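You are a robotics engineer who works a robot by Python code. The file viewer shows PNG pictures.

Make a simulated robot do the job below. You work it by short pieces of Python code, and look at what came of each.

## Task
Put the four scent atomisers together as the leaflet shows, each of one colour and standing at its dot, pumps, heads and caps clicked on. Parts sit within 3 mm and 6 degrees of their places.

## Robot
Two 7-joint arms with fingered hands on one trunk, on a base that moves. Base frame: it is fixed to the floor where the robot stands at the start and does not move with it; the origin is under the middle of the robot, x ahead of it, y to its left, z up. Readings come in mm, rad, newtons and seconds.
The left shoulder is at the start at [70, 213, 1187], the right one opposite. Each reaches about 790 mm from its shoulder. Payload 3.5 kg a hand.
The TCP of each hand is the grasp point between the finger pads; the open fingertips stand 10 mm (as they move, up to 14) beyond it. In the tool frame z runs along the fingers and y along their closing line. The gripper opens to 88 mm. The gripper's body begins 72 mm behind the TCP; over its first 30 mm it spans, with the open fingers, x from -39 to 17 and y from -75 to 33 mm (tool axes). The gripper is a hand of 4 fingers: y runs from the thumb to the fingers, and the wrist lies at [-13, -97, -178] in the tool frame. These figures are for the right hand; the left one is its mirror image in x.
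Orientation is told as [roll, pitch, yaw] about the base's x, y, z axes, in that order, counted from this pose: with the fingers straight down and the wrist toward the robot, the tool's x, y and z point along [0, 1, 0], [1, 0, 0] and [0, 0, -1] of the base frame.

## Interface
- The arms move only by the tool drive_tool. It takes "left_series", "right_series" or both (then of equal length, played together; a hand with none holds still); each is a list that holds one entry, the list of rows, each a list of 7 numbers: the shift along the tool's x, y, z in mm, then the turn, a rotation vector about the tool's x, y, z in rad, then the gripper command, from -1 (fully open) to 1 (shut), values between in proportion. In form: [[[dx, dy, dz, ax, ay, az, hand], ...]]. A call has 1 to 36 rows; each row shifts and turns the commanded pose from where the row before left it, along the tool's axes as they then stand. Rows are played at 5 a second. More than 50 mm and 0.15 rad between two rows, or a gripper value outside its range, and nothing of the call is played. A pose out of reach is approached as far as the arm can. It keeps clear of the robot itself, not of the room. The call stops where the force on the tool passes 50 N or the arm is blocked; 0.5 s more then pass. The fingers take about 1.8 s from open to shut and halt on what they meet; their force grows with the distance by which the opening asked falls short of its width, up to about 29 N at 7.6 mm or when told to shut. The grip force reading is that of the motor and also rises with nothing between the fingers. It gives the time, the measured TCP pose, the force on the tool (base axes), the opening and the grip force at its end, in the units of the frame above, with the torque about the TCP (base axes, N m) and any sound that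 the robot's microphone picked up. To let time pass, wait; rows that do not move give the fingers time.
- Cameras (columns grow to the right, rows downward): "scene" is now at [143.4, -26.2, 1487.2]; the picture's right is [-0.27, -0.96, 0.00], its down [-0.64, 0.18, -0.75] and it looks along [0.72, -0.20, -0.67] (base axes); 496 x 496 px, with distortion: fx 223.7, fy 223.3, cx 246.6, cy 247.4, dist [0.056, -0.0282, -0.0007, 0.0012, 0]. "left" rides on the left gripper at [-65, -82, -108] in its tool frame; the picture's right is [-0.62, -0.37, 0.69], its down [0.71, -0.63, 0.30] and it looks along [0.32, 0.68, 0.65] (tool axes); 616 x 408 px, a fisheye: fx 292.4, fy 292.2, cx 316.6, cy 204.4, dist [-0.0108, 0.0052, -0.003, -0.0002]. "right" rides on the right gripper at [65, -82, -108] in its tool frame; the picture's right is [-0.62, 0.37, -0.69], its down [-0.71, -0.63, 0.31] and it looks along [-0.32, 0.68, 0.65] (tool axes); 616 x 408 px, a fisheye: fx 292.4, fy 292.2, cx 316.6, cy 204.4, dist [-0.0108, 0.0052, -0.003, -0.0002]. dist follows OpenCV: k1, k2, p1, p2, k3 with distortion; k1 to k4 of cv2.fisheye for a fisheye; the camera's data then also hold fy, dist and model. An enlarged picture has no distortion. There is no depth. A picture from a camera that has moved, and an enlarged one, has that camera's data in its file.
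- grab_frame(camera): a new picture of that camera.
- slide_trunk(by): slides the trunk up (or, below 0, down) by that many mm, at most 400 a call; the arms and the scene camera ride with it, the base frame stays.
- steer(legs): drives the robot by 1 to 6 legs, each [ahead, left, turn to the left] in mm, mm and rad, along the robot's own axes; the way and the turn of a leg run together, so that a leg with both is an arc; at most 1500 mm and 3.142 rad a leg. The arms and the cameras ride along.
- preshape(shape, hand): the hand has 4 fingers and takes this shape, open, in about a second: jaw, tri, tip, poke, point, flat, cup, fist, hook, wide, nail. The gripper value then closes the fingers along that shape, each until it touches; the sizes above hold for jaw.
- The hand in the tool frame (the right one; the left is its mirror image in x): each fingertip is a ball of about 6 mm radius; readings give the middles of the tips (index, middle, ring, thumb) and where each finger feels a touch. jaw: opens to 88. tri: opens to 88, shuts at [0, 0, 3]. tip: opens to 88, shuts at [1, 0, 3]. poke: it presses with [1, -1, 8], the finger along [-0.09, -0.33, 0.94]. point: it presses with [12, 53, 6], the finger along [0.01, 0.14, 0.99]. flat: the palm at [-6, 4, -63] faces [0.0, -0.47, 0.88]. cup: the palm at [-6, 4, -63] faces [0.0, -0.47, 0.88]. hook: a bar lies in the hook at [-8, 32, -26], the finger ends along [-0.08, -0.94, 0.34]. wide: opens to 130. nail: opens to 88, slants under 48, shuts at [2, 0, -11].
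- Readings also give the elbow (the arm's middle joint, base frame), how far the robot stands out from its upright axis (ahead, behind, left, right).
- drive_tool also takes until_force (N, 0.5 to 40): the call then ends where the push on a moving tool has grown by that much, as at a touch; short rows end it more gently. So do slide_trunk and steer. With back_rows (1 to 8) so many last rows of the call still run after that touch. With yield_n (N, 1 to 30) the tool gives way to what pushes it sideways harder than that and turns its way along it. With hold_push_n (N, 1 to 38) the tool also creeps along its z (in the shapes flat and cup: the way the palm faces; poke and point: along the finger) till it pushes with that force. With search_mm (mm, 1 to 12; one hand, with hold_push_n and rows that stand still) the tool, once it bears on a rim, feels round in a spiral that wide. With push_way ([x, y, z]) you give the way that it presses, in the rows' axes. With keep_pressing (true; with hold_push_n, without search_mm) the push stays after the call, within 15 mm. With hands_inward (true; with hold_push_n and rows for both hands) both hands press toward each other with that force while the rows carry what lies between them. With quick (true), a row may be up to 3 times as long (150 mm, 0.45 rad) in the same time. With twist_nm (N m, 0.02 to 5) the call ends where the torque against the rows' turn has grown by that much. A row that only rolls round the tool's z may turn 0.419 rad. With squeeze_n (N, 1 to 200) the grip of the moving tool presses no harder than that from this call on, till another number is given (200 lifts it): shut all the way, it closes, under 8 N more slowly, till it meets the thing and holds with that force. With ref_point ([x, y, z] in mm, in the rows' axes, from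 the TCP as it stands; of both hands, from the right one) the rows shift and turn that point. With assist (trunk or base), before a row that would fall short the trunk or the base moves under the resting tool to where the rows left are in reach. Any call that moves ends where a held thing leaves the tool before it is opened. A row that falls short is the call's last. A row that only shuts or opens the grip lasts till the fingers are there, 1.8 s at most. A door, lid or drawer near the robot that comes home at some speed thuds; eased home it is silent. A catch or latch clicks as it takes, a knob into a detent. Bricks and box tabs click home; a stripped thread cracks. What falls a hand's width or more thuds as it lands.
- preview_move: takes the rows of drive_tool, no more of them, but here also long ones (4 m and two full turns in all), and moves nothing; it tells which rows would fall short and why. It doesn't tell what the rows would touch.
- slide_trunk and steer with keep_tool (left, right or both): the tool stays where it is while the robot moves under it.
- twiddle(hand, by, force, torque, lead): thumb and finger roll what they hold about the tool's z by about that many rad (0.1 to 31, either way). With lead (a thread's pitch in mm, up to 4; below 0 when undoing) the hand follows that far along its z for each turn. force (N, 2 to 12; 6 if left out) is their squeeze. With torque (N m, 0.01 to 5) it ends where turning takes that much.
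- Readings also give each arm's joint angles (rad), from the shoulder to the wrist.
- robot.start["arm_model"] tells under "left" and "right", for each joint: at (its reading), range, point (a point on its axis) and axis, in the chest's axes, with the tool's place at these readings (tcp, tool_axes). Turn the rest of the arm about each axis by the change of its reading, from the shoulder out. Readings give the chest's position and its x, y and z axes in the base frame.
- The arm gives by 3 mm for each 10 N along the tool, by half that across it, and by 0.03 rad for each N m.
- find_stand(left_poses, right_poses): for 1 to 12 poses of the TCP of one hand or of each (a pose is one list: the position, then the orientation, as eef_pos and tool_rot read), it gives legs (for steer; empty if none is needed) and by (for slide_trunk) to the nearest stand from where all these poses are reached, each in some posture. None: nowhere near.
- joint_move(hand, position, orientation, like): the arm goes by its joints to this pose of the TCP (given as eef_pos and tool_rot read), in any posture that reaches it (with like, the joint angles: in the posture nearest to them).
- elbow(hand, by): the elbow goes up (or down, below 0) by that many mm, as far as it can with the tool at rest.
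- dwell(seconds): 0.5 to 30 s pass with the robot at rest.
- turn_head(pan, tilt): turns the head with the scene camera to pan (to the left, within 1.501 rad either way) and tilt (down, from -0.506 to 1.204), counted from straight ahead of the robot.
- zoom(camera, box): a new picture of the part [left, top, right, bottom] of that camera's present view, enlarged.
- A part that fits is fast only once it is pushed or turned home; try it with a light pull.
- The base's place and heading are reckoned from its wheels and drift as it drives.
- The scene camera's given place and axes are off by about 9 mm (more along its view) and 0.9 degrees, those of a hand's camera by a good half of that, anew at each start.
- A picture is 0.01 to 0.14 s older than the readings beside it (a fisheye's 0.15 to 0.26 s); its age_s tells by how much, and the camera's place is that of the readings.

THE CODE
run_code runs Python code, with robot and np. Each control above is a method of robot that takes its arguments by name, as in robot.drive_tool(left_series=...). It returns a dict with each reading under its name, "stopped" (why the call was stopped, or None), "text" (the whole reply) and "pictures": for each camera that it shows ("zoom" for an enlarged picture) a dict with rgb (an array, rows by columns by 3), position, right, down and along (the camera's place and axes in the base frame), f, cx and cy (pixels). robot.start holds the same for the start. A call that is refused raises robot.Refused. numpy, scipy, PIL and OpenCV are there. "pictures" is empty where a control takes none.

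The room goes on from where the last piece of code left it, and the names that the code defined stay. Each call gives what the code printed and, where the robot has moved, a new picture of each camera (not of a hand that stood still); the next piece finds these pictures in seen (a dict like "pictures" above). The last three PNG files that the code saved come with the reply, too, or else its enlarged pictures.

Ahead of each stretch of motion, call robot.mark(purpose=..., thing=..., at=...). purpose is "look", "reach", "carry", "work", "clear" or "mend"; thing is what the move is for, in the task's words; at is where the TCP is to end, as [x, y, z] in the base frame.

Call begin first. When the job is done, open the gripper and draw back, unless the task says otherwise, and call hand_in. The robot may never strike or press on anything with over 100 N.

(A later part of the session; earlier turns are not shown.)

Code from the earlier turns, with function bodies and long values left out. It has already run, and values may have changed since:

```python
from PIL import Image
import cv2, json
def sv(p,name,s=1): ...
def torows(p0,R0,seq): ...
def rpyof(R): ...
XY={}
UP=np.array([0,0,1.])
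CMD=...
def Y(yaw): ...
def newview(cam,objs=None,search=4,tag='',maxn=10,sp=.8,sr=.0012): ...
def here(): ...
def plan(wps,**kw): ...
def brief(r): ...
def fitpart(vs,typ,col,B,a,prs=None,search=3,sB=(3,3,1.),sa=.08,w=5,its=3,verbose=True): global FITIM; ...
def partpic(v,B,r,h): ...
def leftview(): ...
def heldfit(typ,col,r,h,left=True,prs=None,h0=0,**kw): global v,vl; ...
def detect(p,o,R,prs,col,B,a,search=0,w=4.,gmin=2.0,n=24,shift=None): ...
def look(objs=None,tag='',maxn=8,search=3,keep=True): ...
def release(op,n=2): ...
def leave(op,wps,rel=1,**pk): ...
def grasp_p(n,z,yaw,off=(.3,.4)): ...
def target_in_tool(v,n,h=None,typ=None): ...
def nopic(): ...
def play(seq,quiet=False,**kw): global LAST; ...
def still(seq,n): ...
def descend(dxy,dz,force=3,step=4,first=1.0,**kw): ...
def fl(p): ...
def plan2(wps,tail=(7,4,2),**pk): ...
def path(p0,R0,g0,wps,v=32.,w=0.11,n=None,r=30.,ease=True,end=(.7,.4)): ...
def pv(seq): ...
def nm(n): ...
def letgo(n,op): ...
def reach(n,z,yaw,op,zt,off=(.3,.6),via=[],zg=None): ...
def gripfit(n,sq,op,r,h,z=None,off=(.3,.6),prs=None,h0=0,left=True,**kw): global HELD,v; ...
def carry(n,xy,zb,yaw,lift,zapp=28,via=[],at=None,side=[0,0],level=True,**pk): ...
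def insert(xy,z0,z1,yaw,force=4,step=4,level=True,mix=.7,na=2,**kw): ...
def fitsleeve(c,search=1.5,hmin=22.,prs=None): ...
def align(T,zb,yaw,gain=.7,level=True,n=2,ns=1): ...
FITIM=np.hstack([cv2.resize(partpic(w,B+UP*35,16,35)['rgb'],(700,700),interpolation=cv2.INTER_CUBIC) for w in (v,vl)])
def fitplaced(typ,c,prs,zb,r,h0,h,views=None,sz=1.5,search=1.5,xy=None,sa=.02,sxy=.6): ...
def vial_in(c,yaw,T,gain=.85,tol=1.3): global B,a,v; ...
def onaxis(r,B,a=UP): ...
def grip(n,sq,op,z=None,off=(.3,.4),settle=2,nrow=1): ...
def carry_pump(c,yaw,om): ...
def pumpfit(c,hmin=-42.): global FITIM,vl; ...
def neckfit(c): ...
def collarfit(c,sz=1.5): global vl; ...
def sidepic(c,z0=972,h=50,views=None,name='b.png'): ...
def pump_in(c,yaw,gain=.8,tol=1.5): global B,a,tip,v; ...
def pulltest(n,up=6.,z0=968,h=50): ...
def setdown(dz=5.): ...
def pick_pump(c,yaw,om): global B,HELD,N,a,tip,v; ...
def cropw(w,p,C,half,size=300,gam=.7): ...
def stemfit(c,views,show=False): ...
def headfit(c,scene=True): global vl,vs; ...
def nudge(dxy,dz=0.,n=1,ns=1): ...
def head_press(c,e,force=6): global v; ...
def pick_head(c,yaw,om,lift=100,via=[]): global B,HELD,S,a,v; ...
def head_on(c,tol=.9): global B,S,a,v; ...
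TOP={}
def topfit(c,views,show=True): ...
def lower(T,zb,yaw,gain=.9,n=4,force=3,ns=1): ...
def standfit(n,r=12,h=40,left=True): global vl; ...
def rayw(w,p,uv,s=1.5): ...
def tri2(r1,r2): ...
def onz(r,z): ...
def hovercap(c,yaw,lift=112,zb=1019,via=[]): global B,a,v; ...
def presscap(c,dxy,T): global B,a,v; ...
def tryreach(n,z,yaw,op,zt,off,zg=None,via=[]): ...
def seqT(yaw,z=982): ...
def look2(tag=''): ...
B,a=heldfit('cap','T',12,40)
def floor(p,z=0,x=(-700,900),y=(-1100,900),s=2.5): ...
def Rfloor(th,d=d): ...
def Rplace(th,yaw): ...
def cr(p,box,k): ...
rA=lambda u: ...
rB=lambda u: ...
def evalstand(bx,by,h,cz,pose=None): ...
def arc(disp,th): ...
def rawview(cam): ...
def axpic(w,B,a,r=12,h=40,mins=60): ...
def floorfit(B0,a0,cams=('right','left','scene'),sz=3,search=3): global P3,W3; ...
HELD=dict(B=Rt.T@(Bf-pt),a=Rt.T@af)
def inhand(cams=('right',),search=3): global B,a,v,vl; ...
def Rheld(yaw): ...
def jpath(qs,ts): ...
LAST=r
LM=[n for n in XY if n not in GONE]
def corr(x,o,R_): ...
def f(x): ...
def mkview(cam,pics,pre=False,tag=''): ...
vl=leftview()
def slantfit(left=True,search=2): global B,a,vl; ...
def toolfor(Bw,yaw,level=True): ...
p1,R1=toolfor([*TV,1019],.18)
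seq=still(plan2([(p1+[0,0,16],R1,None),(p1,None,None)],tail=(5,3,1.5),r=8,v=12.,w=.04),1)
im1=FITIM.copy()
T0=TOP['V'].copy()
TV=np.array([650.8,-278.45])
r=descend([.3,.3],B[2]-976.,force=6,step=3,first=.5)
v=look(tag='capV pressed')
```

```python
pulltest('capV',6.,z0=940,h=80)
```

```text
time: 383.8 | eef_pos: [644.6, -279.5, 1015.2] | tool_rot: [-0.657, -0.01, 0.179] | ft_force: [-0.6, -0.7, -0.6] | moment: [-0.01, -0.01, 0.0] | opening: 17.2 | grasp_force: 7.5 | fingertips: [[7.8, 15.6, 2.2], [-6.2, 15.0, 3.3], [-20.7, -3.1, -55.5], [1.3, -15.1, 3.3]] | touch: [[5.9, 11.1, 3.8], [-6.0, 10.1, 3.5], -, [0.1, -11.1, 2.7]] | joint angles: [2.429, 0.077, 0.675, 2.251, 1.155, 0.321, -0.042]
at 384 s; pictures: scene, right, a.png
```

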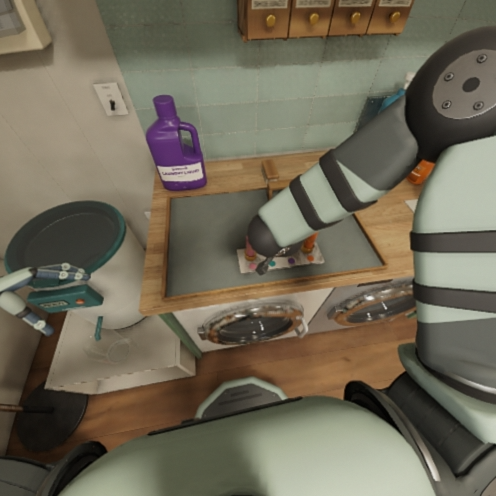

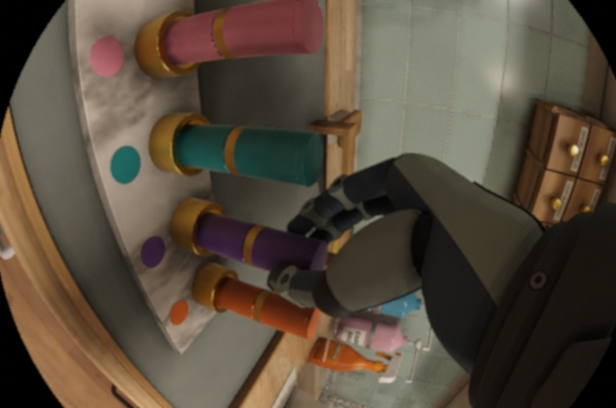

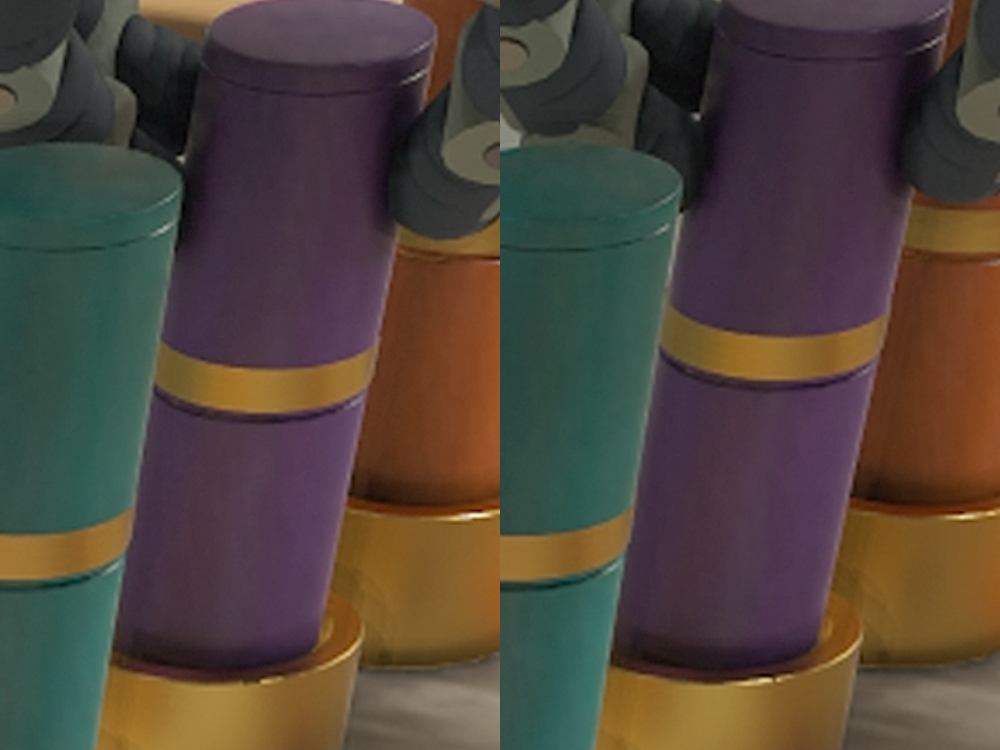

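```python
setdown(5.5); r=letgo('capV',37); brief(r)
v=look(tag='capV released'); vl=leftview()
Bc,ac=fitpart([(v,axpic(v,np.r_[TV,980.],UP)),(vl,axpic(vl,np.r_[TV,980.],UP,mins=50))],'cap','V',np.r_[TV,980.],UP,search=2,sB=(2,2,2),sa=.05); Image.fromarray(FITIM).save('a.png')
p0,R0=here(); seqOUT=plan([(p0+[0,0,50],None,None),([640,-400,1130],Y(.1),88)],r=25)
print(len(seqOUT),robot.preview_move(right_series=[torows(*CMD['right'],seqOUT)])['text'])
```

```text
time: 384.6 | eef_pos: [646.2, -279.2, 1010.9] | tool_rot: [-0.657, -0.012, 0.177] | ft_force: [0.0, -1.0, 2.7] | moment: [0.02, 0.0, 0.03] | opening: 17.2 | grasp_force: 6.6 | fingertips: [[7.8, 15.6, 2.2], [-6.2, 15.0, 3.3], [-20.7, -3.1, -55.5], [0.7, -15.0, 2.4]] | touch: [[5.9, 10.9, 3.9], [-7.1, 11.0, 3.1], -, [-0.3, -11.0, 3.4]] | joint angles: [2.416, 0.068, 0.668, 2.246, 1.155, 0.332, -0.031]
time: 386.2 | eef_pos: [646.1, -280.6, 1009.7] | tool_rot: [-0.657, -0.01, 0.179] | ft_force: [0.6, 0.5, -0.2] | mean force: [0.01, -0.01, 0.64] | moment: [-0.01, 0.02, 0.01] | opening: 34.4 | grasp_force: 0.0 | fingertips: [[6.6, 23.9, 3.4], [-6.7, 24.9, 3.4], [-21.0, -5.7, -46.9], [0.9, -24.9, 2.7]] | joint angles: [2.414, 0.066, 0.668, 2.246, 1.154, 0.333, -0.031]
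view ['dotP', 'dotT', 'ringP', 'ringT', 'dotV', 'ringV', 'dotO', 'ringO'] med 0.44 dl [ 1.86  2.31 -1.4 ] [-0.76 -0.56 -0.42] sd [0.27 0.16 0.22] 
  tool [ 647.35 -274.38 1007.62] [-655.45  -11.44  185.49] off [ 0.67  5.63 -2.88]
fit capV B [ 651.93 -279.04  980.1 ] tilt mrad [-4.46  5.33] sd [0.25 0.26 0.09] [7.54 8.24] med 0.30 n 167 inl 165
10 every row is in reach
right fingertips at the last pose, as now bent (base frame): [[661.0, -396.0, 1128.0], [663.0, -410.0, 1128.0], [634.0, -427.0, 1179.0], [613.0, -407.0, 1129.0]]
at 386 s; pictures: scene, right, a.png
```

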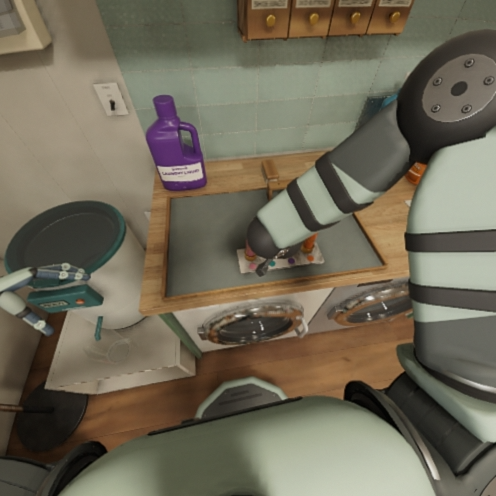

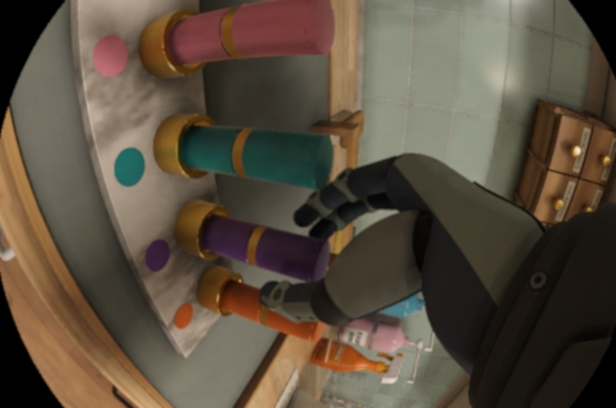

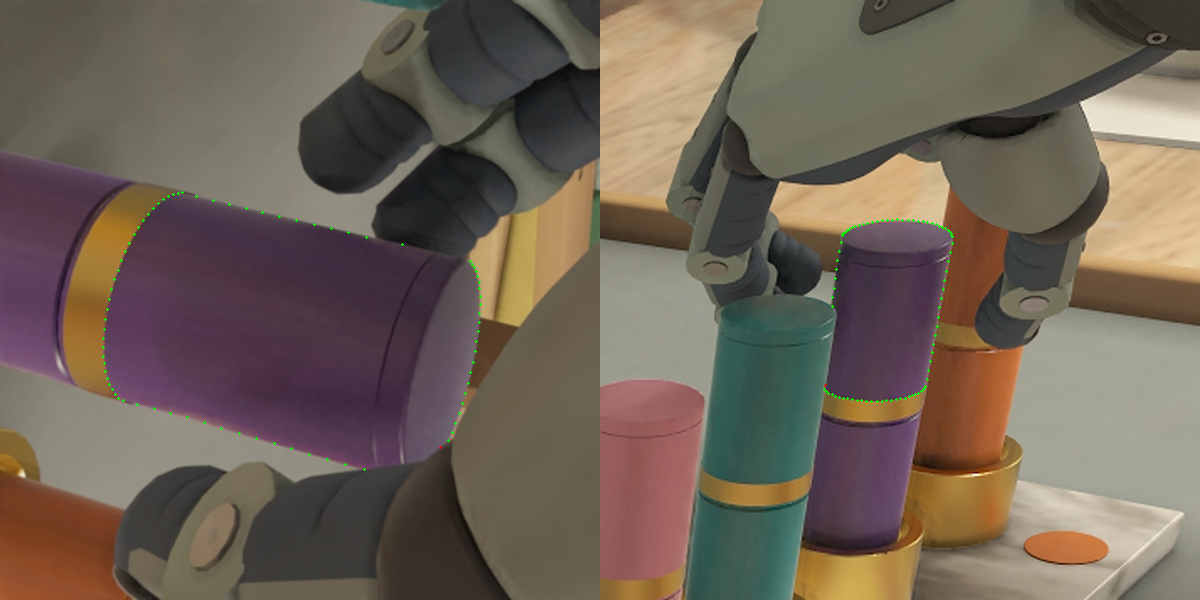

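```python
p0,R0=here(); tgt=[635,-420,1135]
seqOUT=plan([(p0+[0,0,58],None,None),(tgt,Y(.1),88)],r=20,v=26.)
robot.mark(purpose='clear',thing=nm('capV'),at=fl(tgt))
r=play(pv(still(seqOUT,3)))
v=look(tag='final'); vl=leftview(); vs=newview('scene',LM,search=3,maxn=6)
ims=[]
for c in 'PTVO':
    ring=XY['ring'+c]; Bc=np.r_[ring,980.]
    views=[(w,partpic(w,Bc-UP*35,12,76)) for w in (v,vl,vs)]
    Bc,ac=fitpart(views,'cap',c,Bc,UP,search=2,sB=(2,2,1.5),sa=.04); ims.append(cv2.resize(FITIM,(1200,400)))
    foot=Bc-ac*50; print(c,'foot off ring centre',(foot[:2]-ring).round(1),'cap bottom z %.1f'%Bc[2],'tilt deg %.1f'%np.degrees(np.arccos(ac[2])))
Image.fromarray(np.vstack(ims)).save('a.png')
sv(axpic(vs,np.array([645,-250,925.]),UP,r=110,h=90),'b.png',2); sv(axpic(vl,np.array([645,-250,925.]),UP,r=70,h=90),'c.png',1.6)
```

```text
time: 389.1 | eef_pos: [633.6, -425.7, 1137.8] | tool_rot: [-0.001, -0.001, 0.09] | ft_force: [0.6, -0.3, 0.9] | mean force: [-0.53, 0.16, 0.06] | moment: [0.02, 0.03, -0.01] | opening: 86.6 | grasp_force: 0.1 | fingertips: [[7.6, 48.7, 1.8], [-6.8, 49.2, 3.5], [-19.9, -5.5, -46.2], [-0.1, -49.4, 1.0]] | joint angles: [2.854, 1.178, 0.74, 1.972, 1.229, -0.166, -0.927]
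view ['dotO', 'ringO', 'dotV', 'ringV', 'dotT', 'ringT', 'dotP', 'ringP'] med 0.41 dl [ 2.8   0.49 -0.52] [-1.76 -2.91 -0.61] sd [0.74 0.6  0.48] 
  tool [ 635.5  -421.72 1136.41] [ 0.16 -4.74 97.51] off [ 1.17  3.92 -1.48]
fit capP B [ 653.49 -166.24  980.23] tilt mrad [1.74 0.71] sd [0.14 0.14 0.07] [5.32 5.45] med 0.34 n 288 inl 288
P foot off ring centre [-0.8  0.4] cap bottom z 980.2 tilt deg 0.1
fit capT B [ 652.92 -223.18  980.15] tilt mrad [-4.15 -0.48] sd [0.11 0.11 0.07] [4.31 4.58] med 0.46 n 279 inl 276
T foot off ring centre [ 0.3 -0.6] cap bottom z 980.1 tilt deg 0.2
fit capV B [ 651.56 -278.99  980.15] tilt mrad [-1.34  3.71] sd [0.1  0.09 0.07] [3.89 3.73] med 0.28 n 277 inl 273
V foot off ring centre [ 0.  -0.7] cap bottom z 980.2 tilt deg 0.2
fit capO B [ 649.44 -334.3   980.22] tilt mrad [2.98 2.11] sd [0.11 0.09 0.09] [4.09 3.28] med 0.52 n 273 inl 272
O foot off ring centre [-1.   0.1] cap bottom z 980.2 tilt deg 0.2
at 389 s; pictures: scene, right, a.png, b.png, c.png
```

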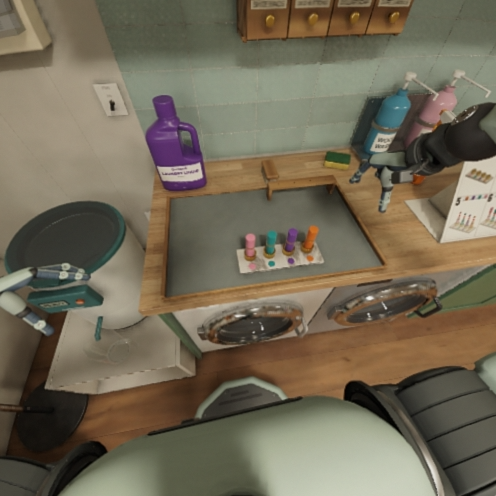

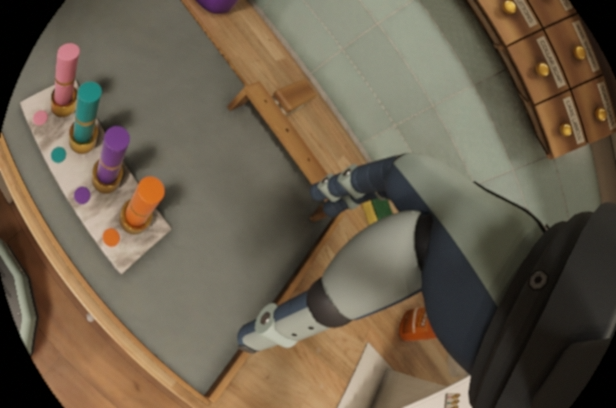

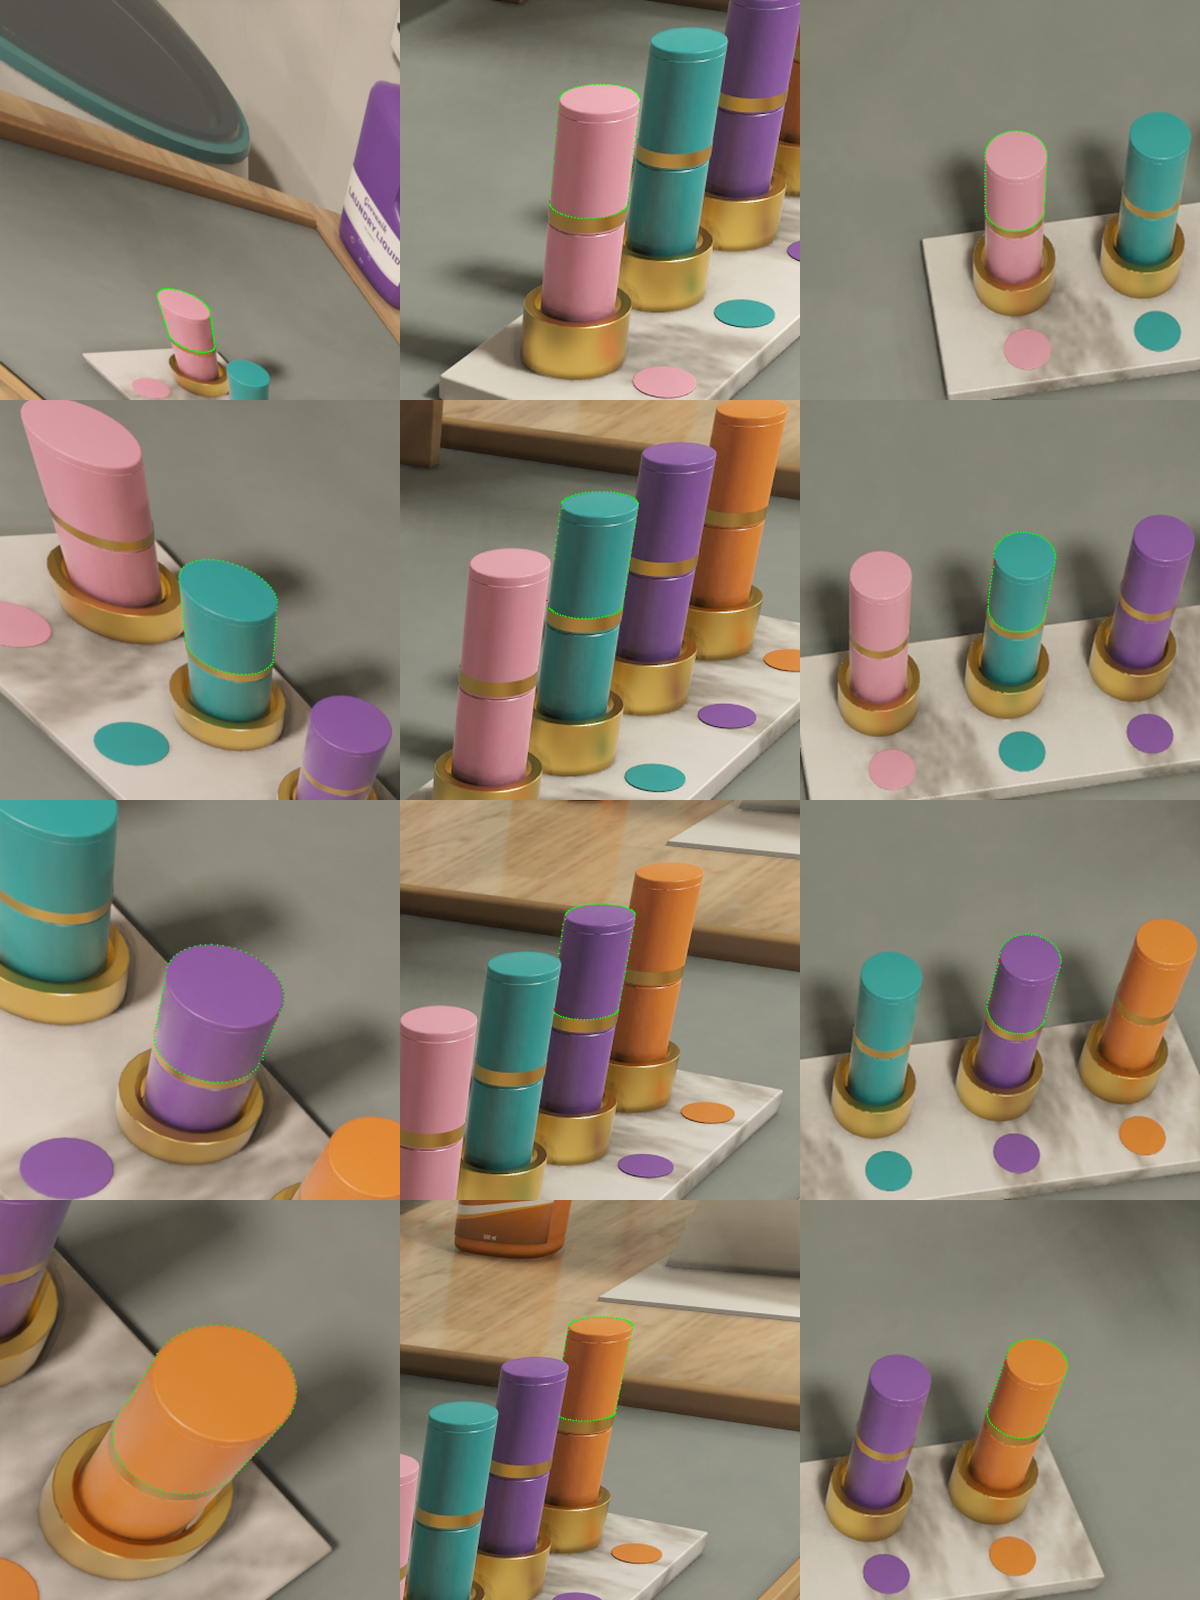

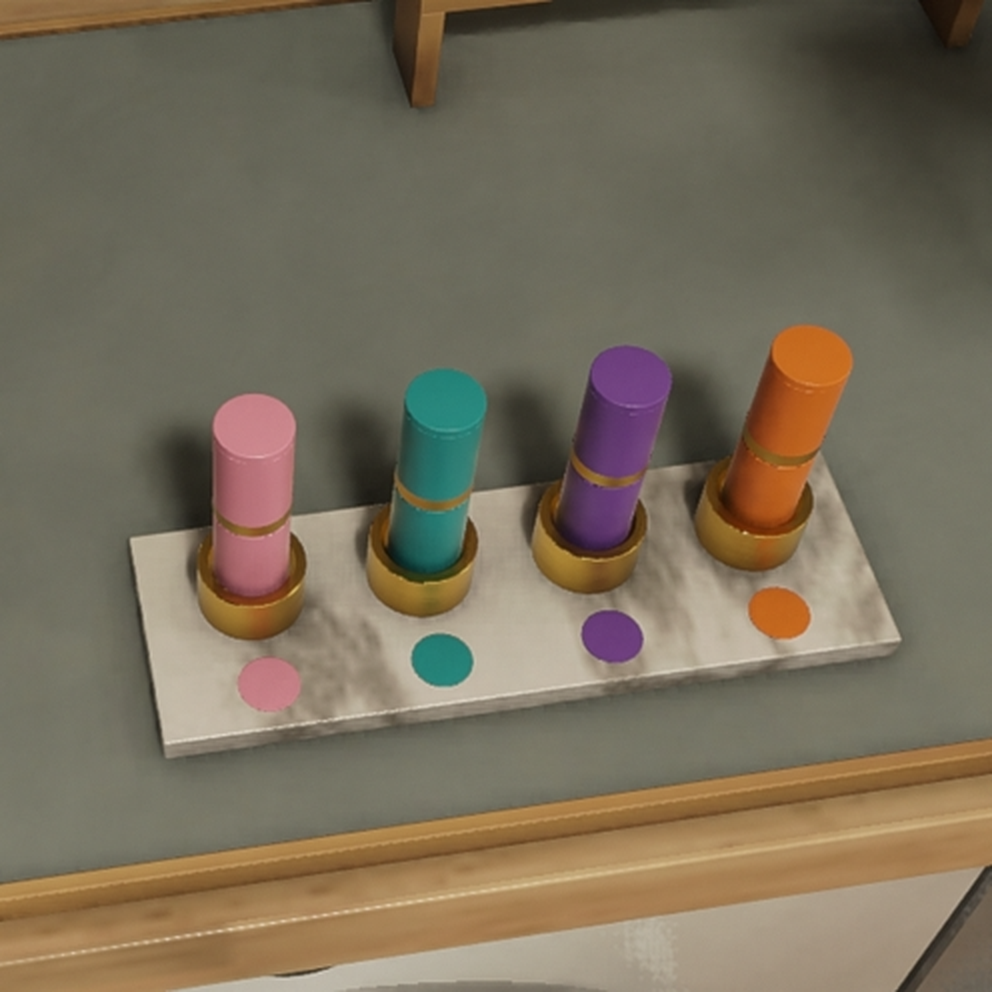

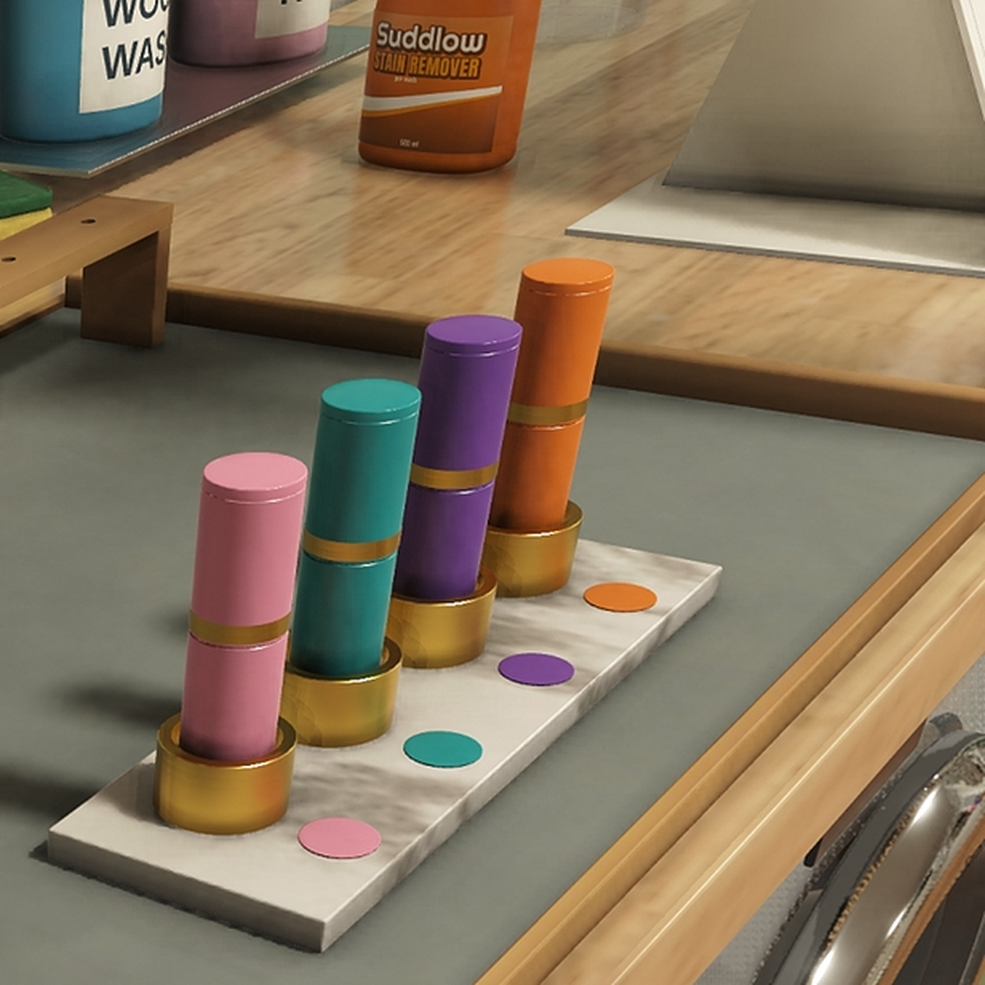

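Request:
hand_in()

```text
Handed in.
```

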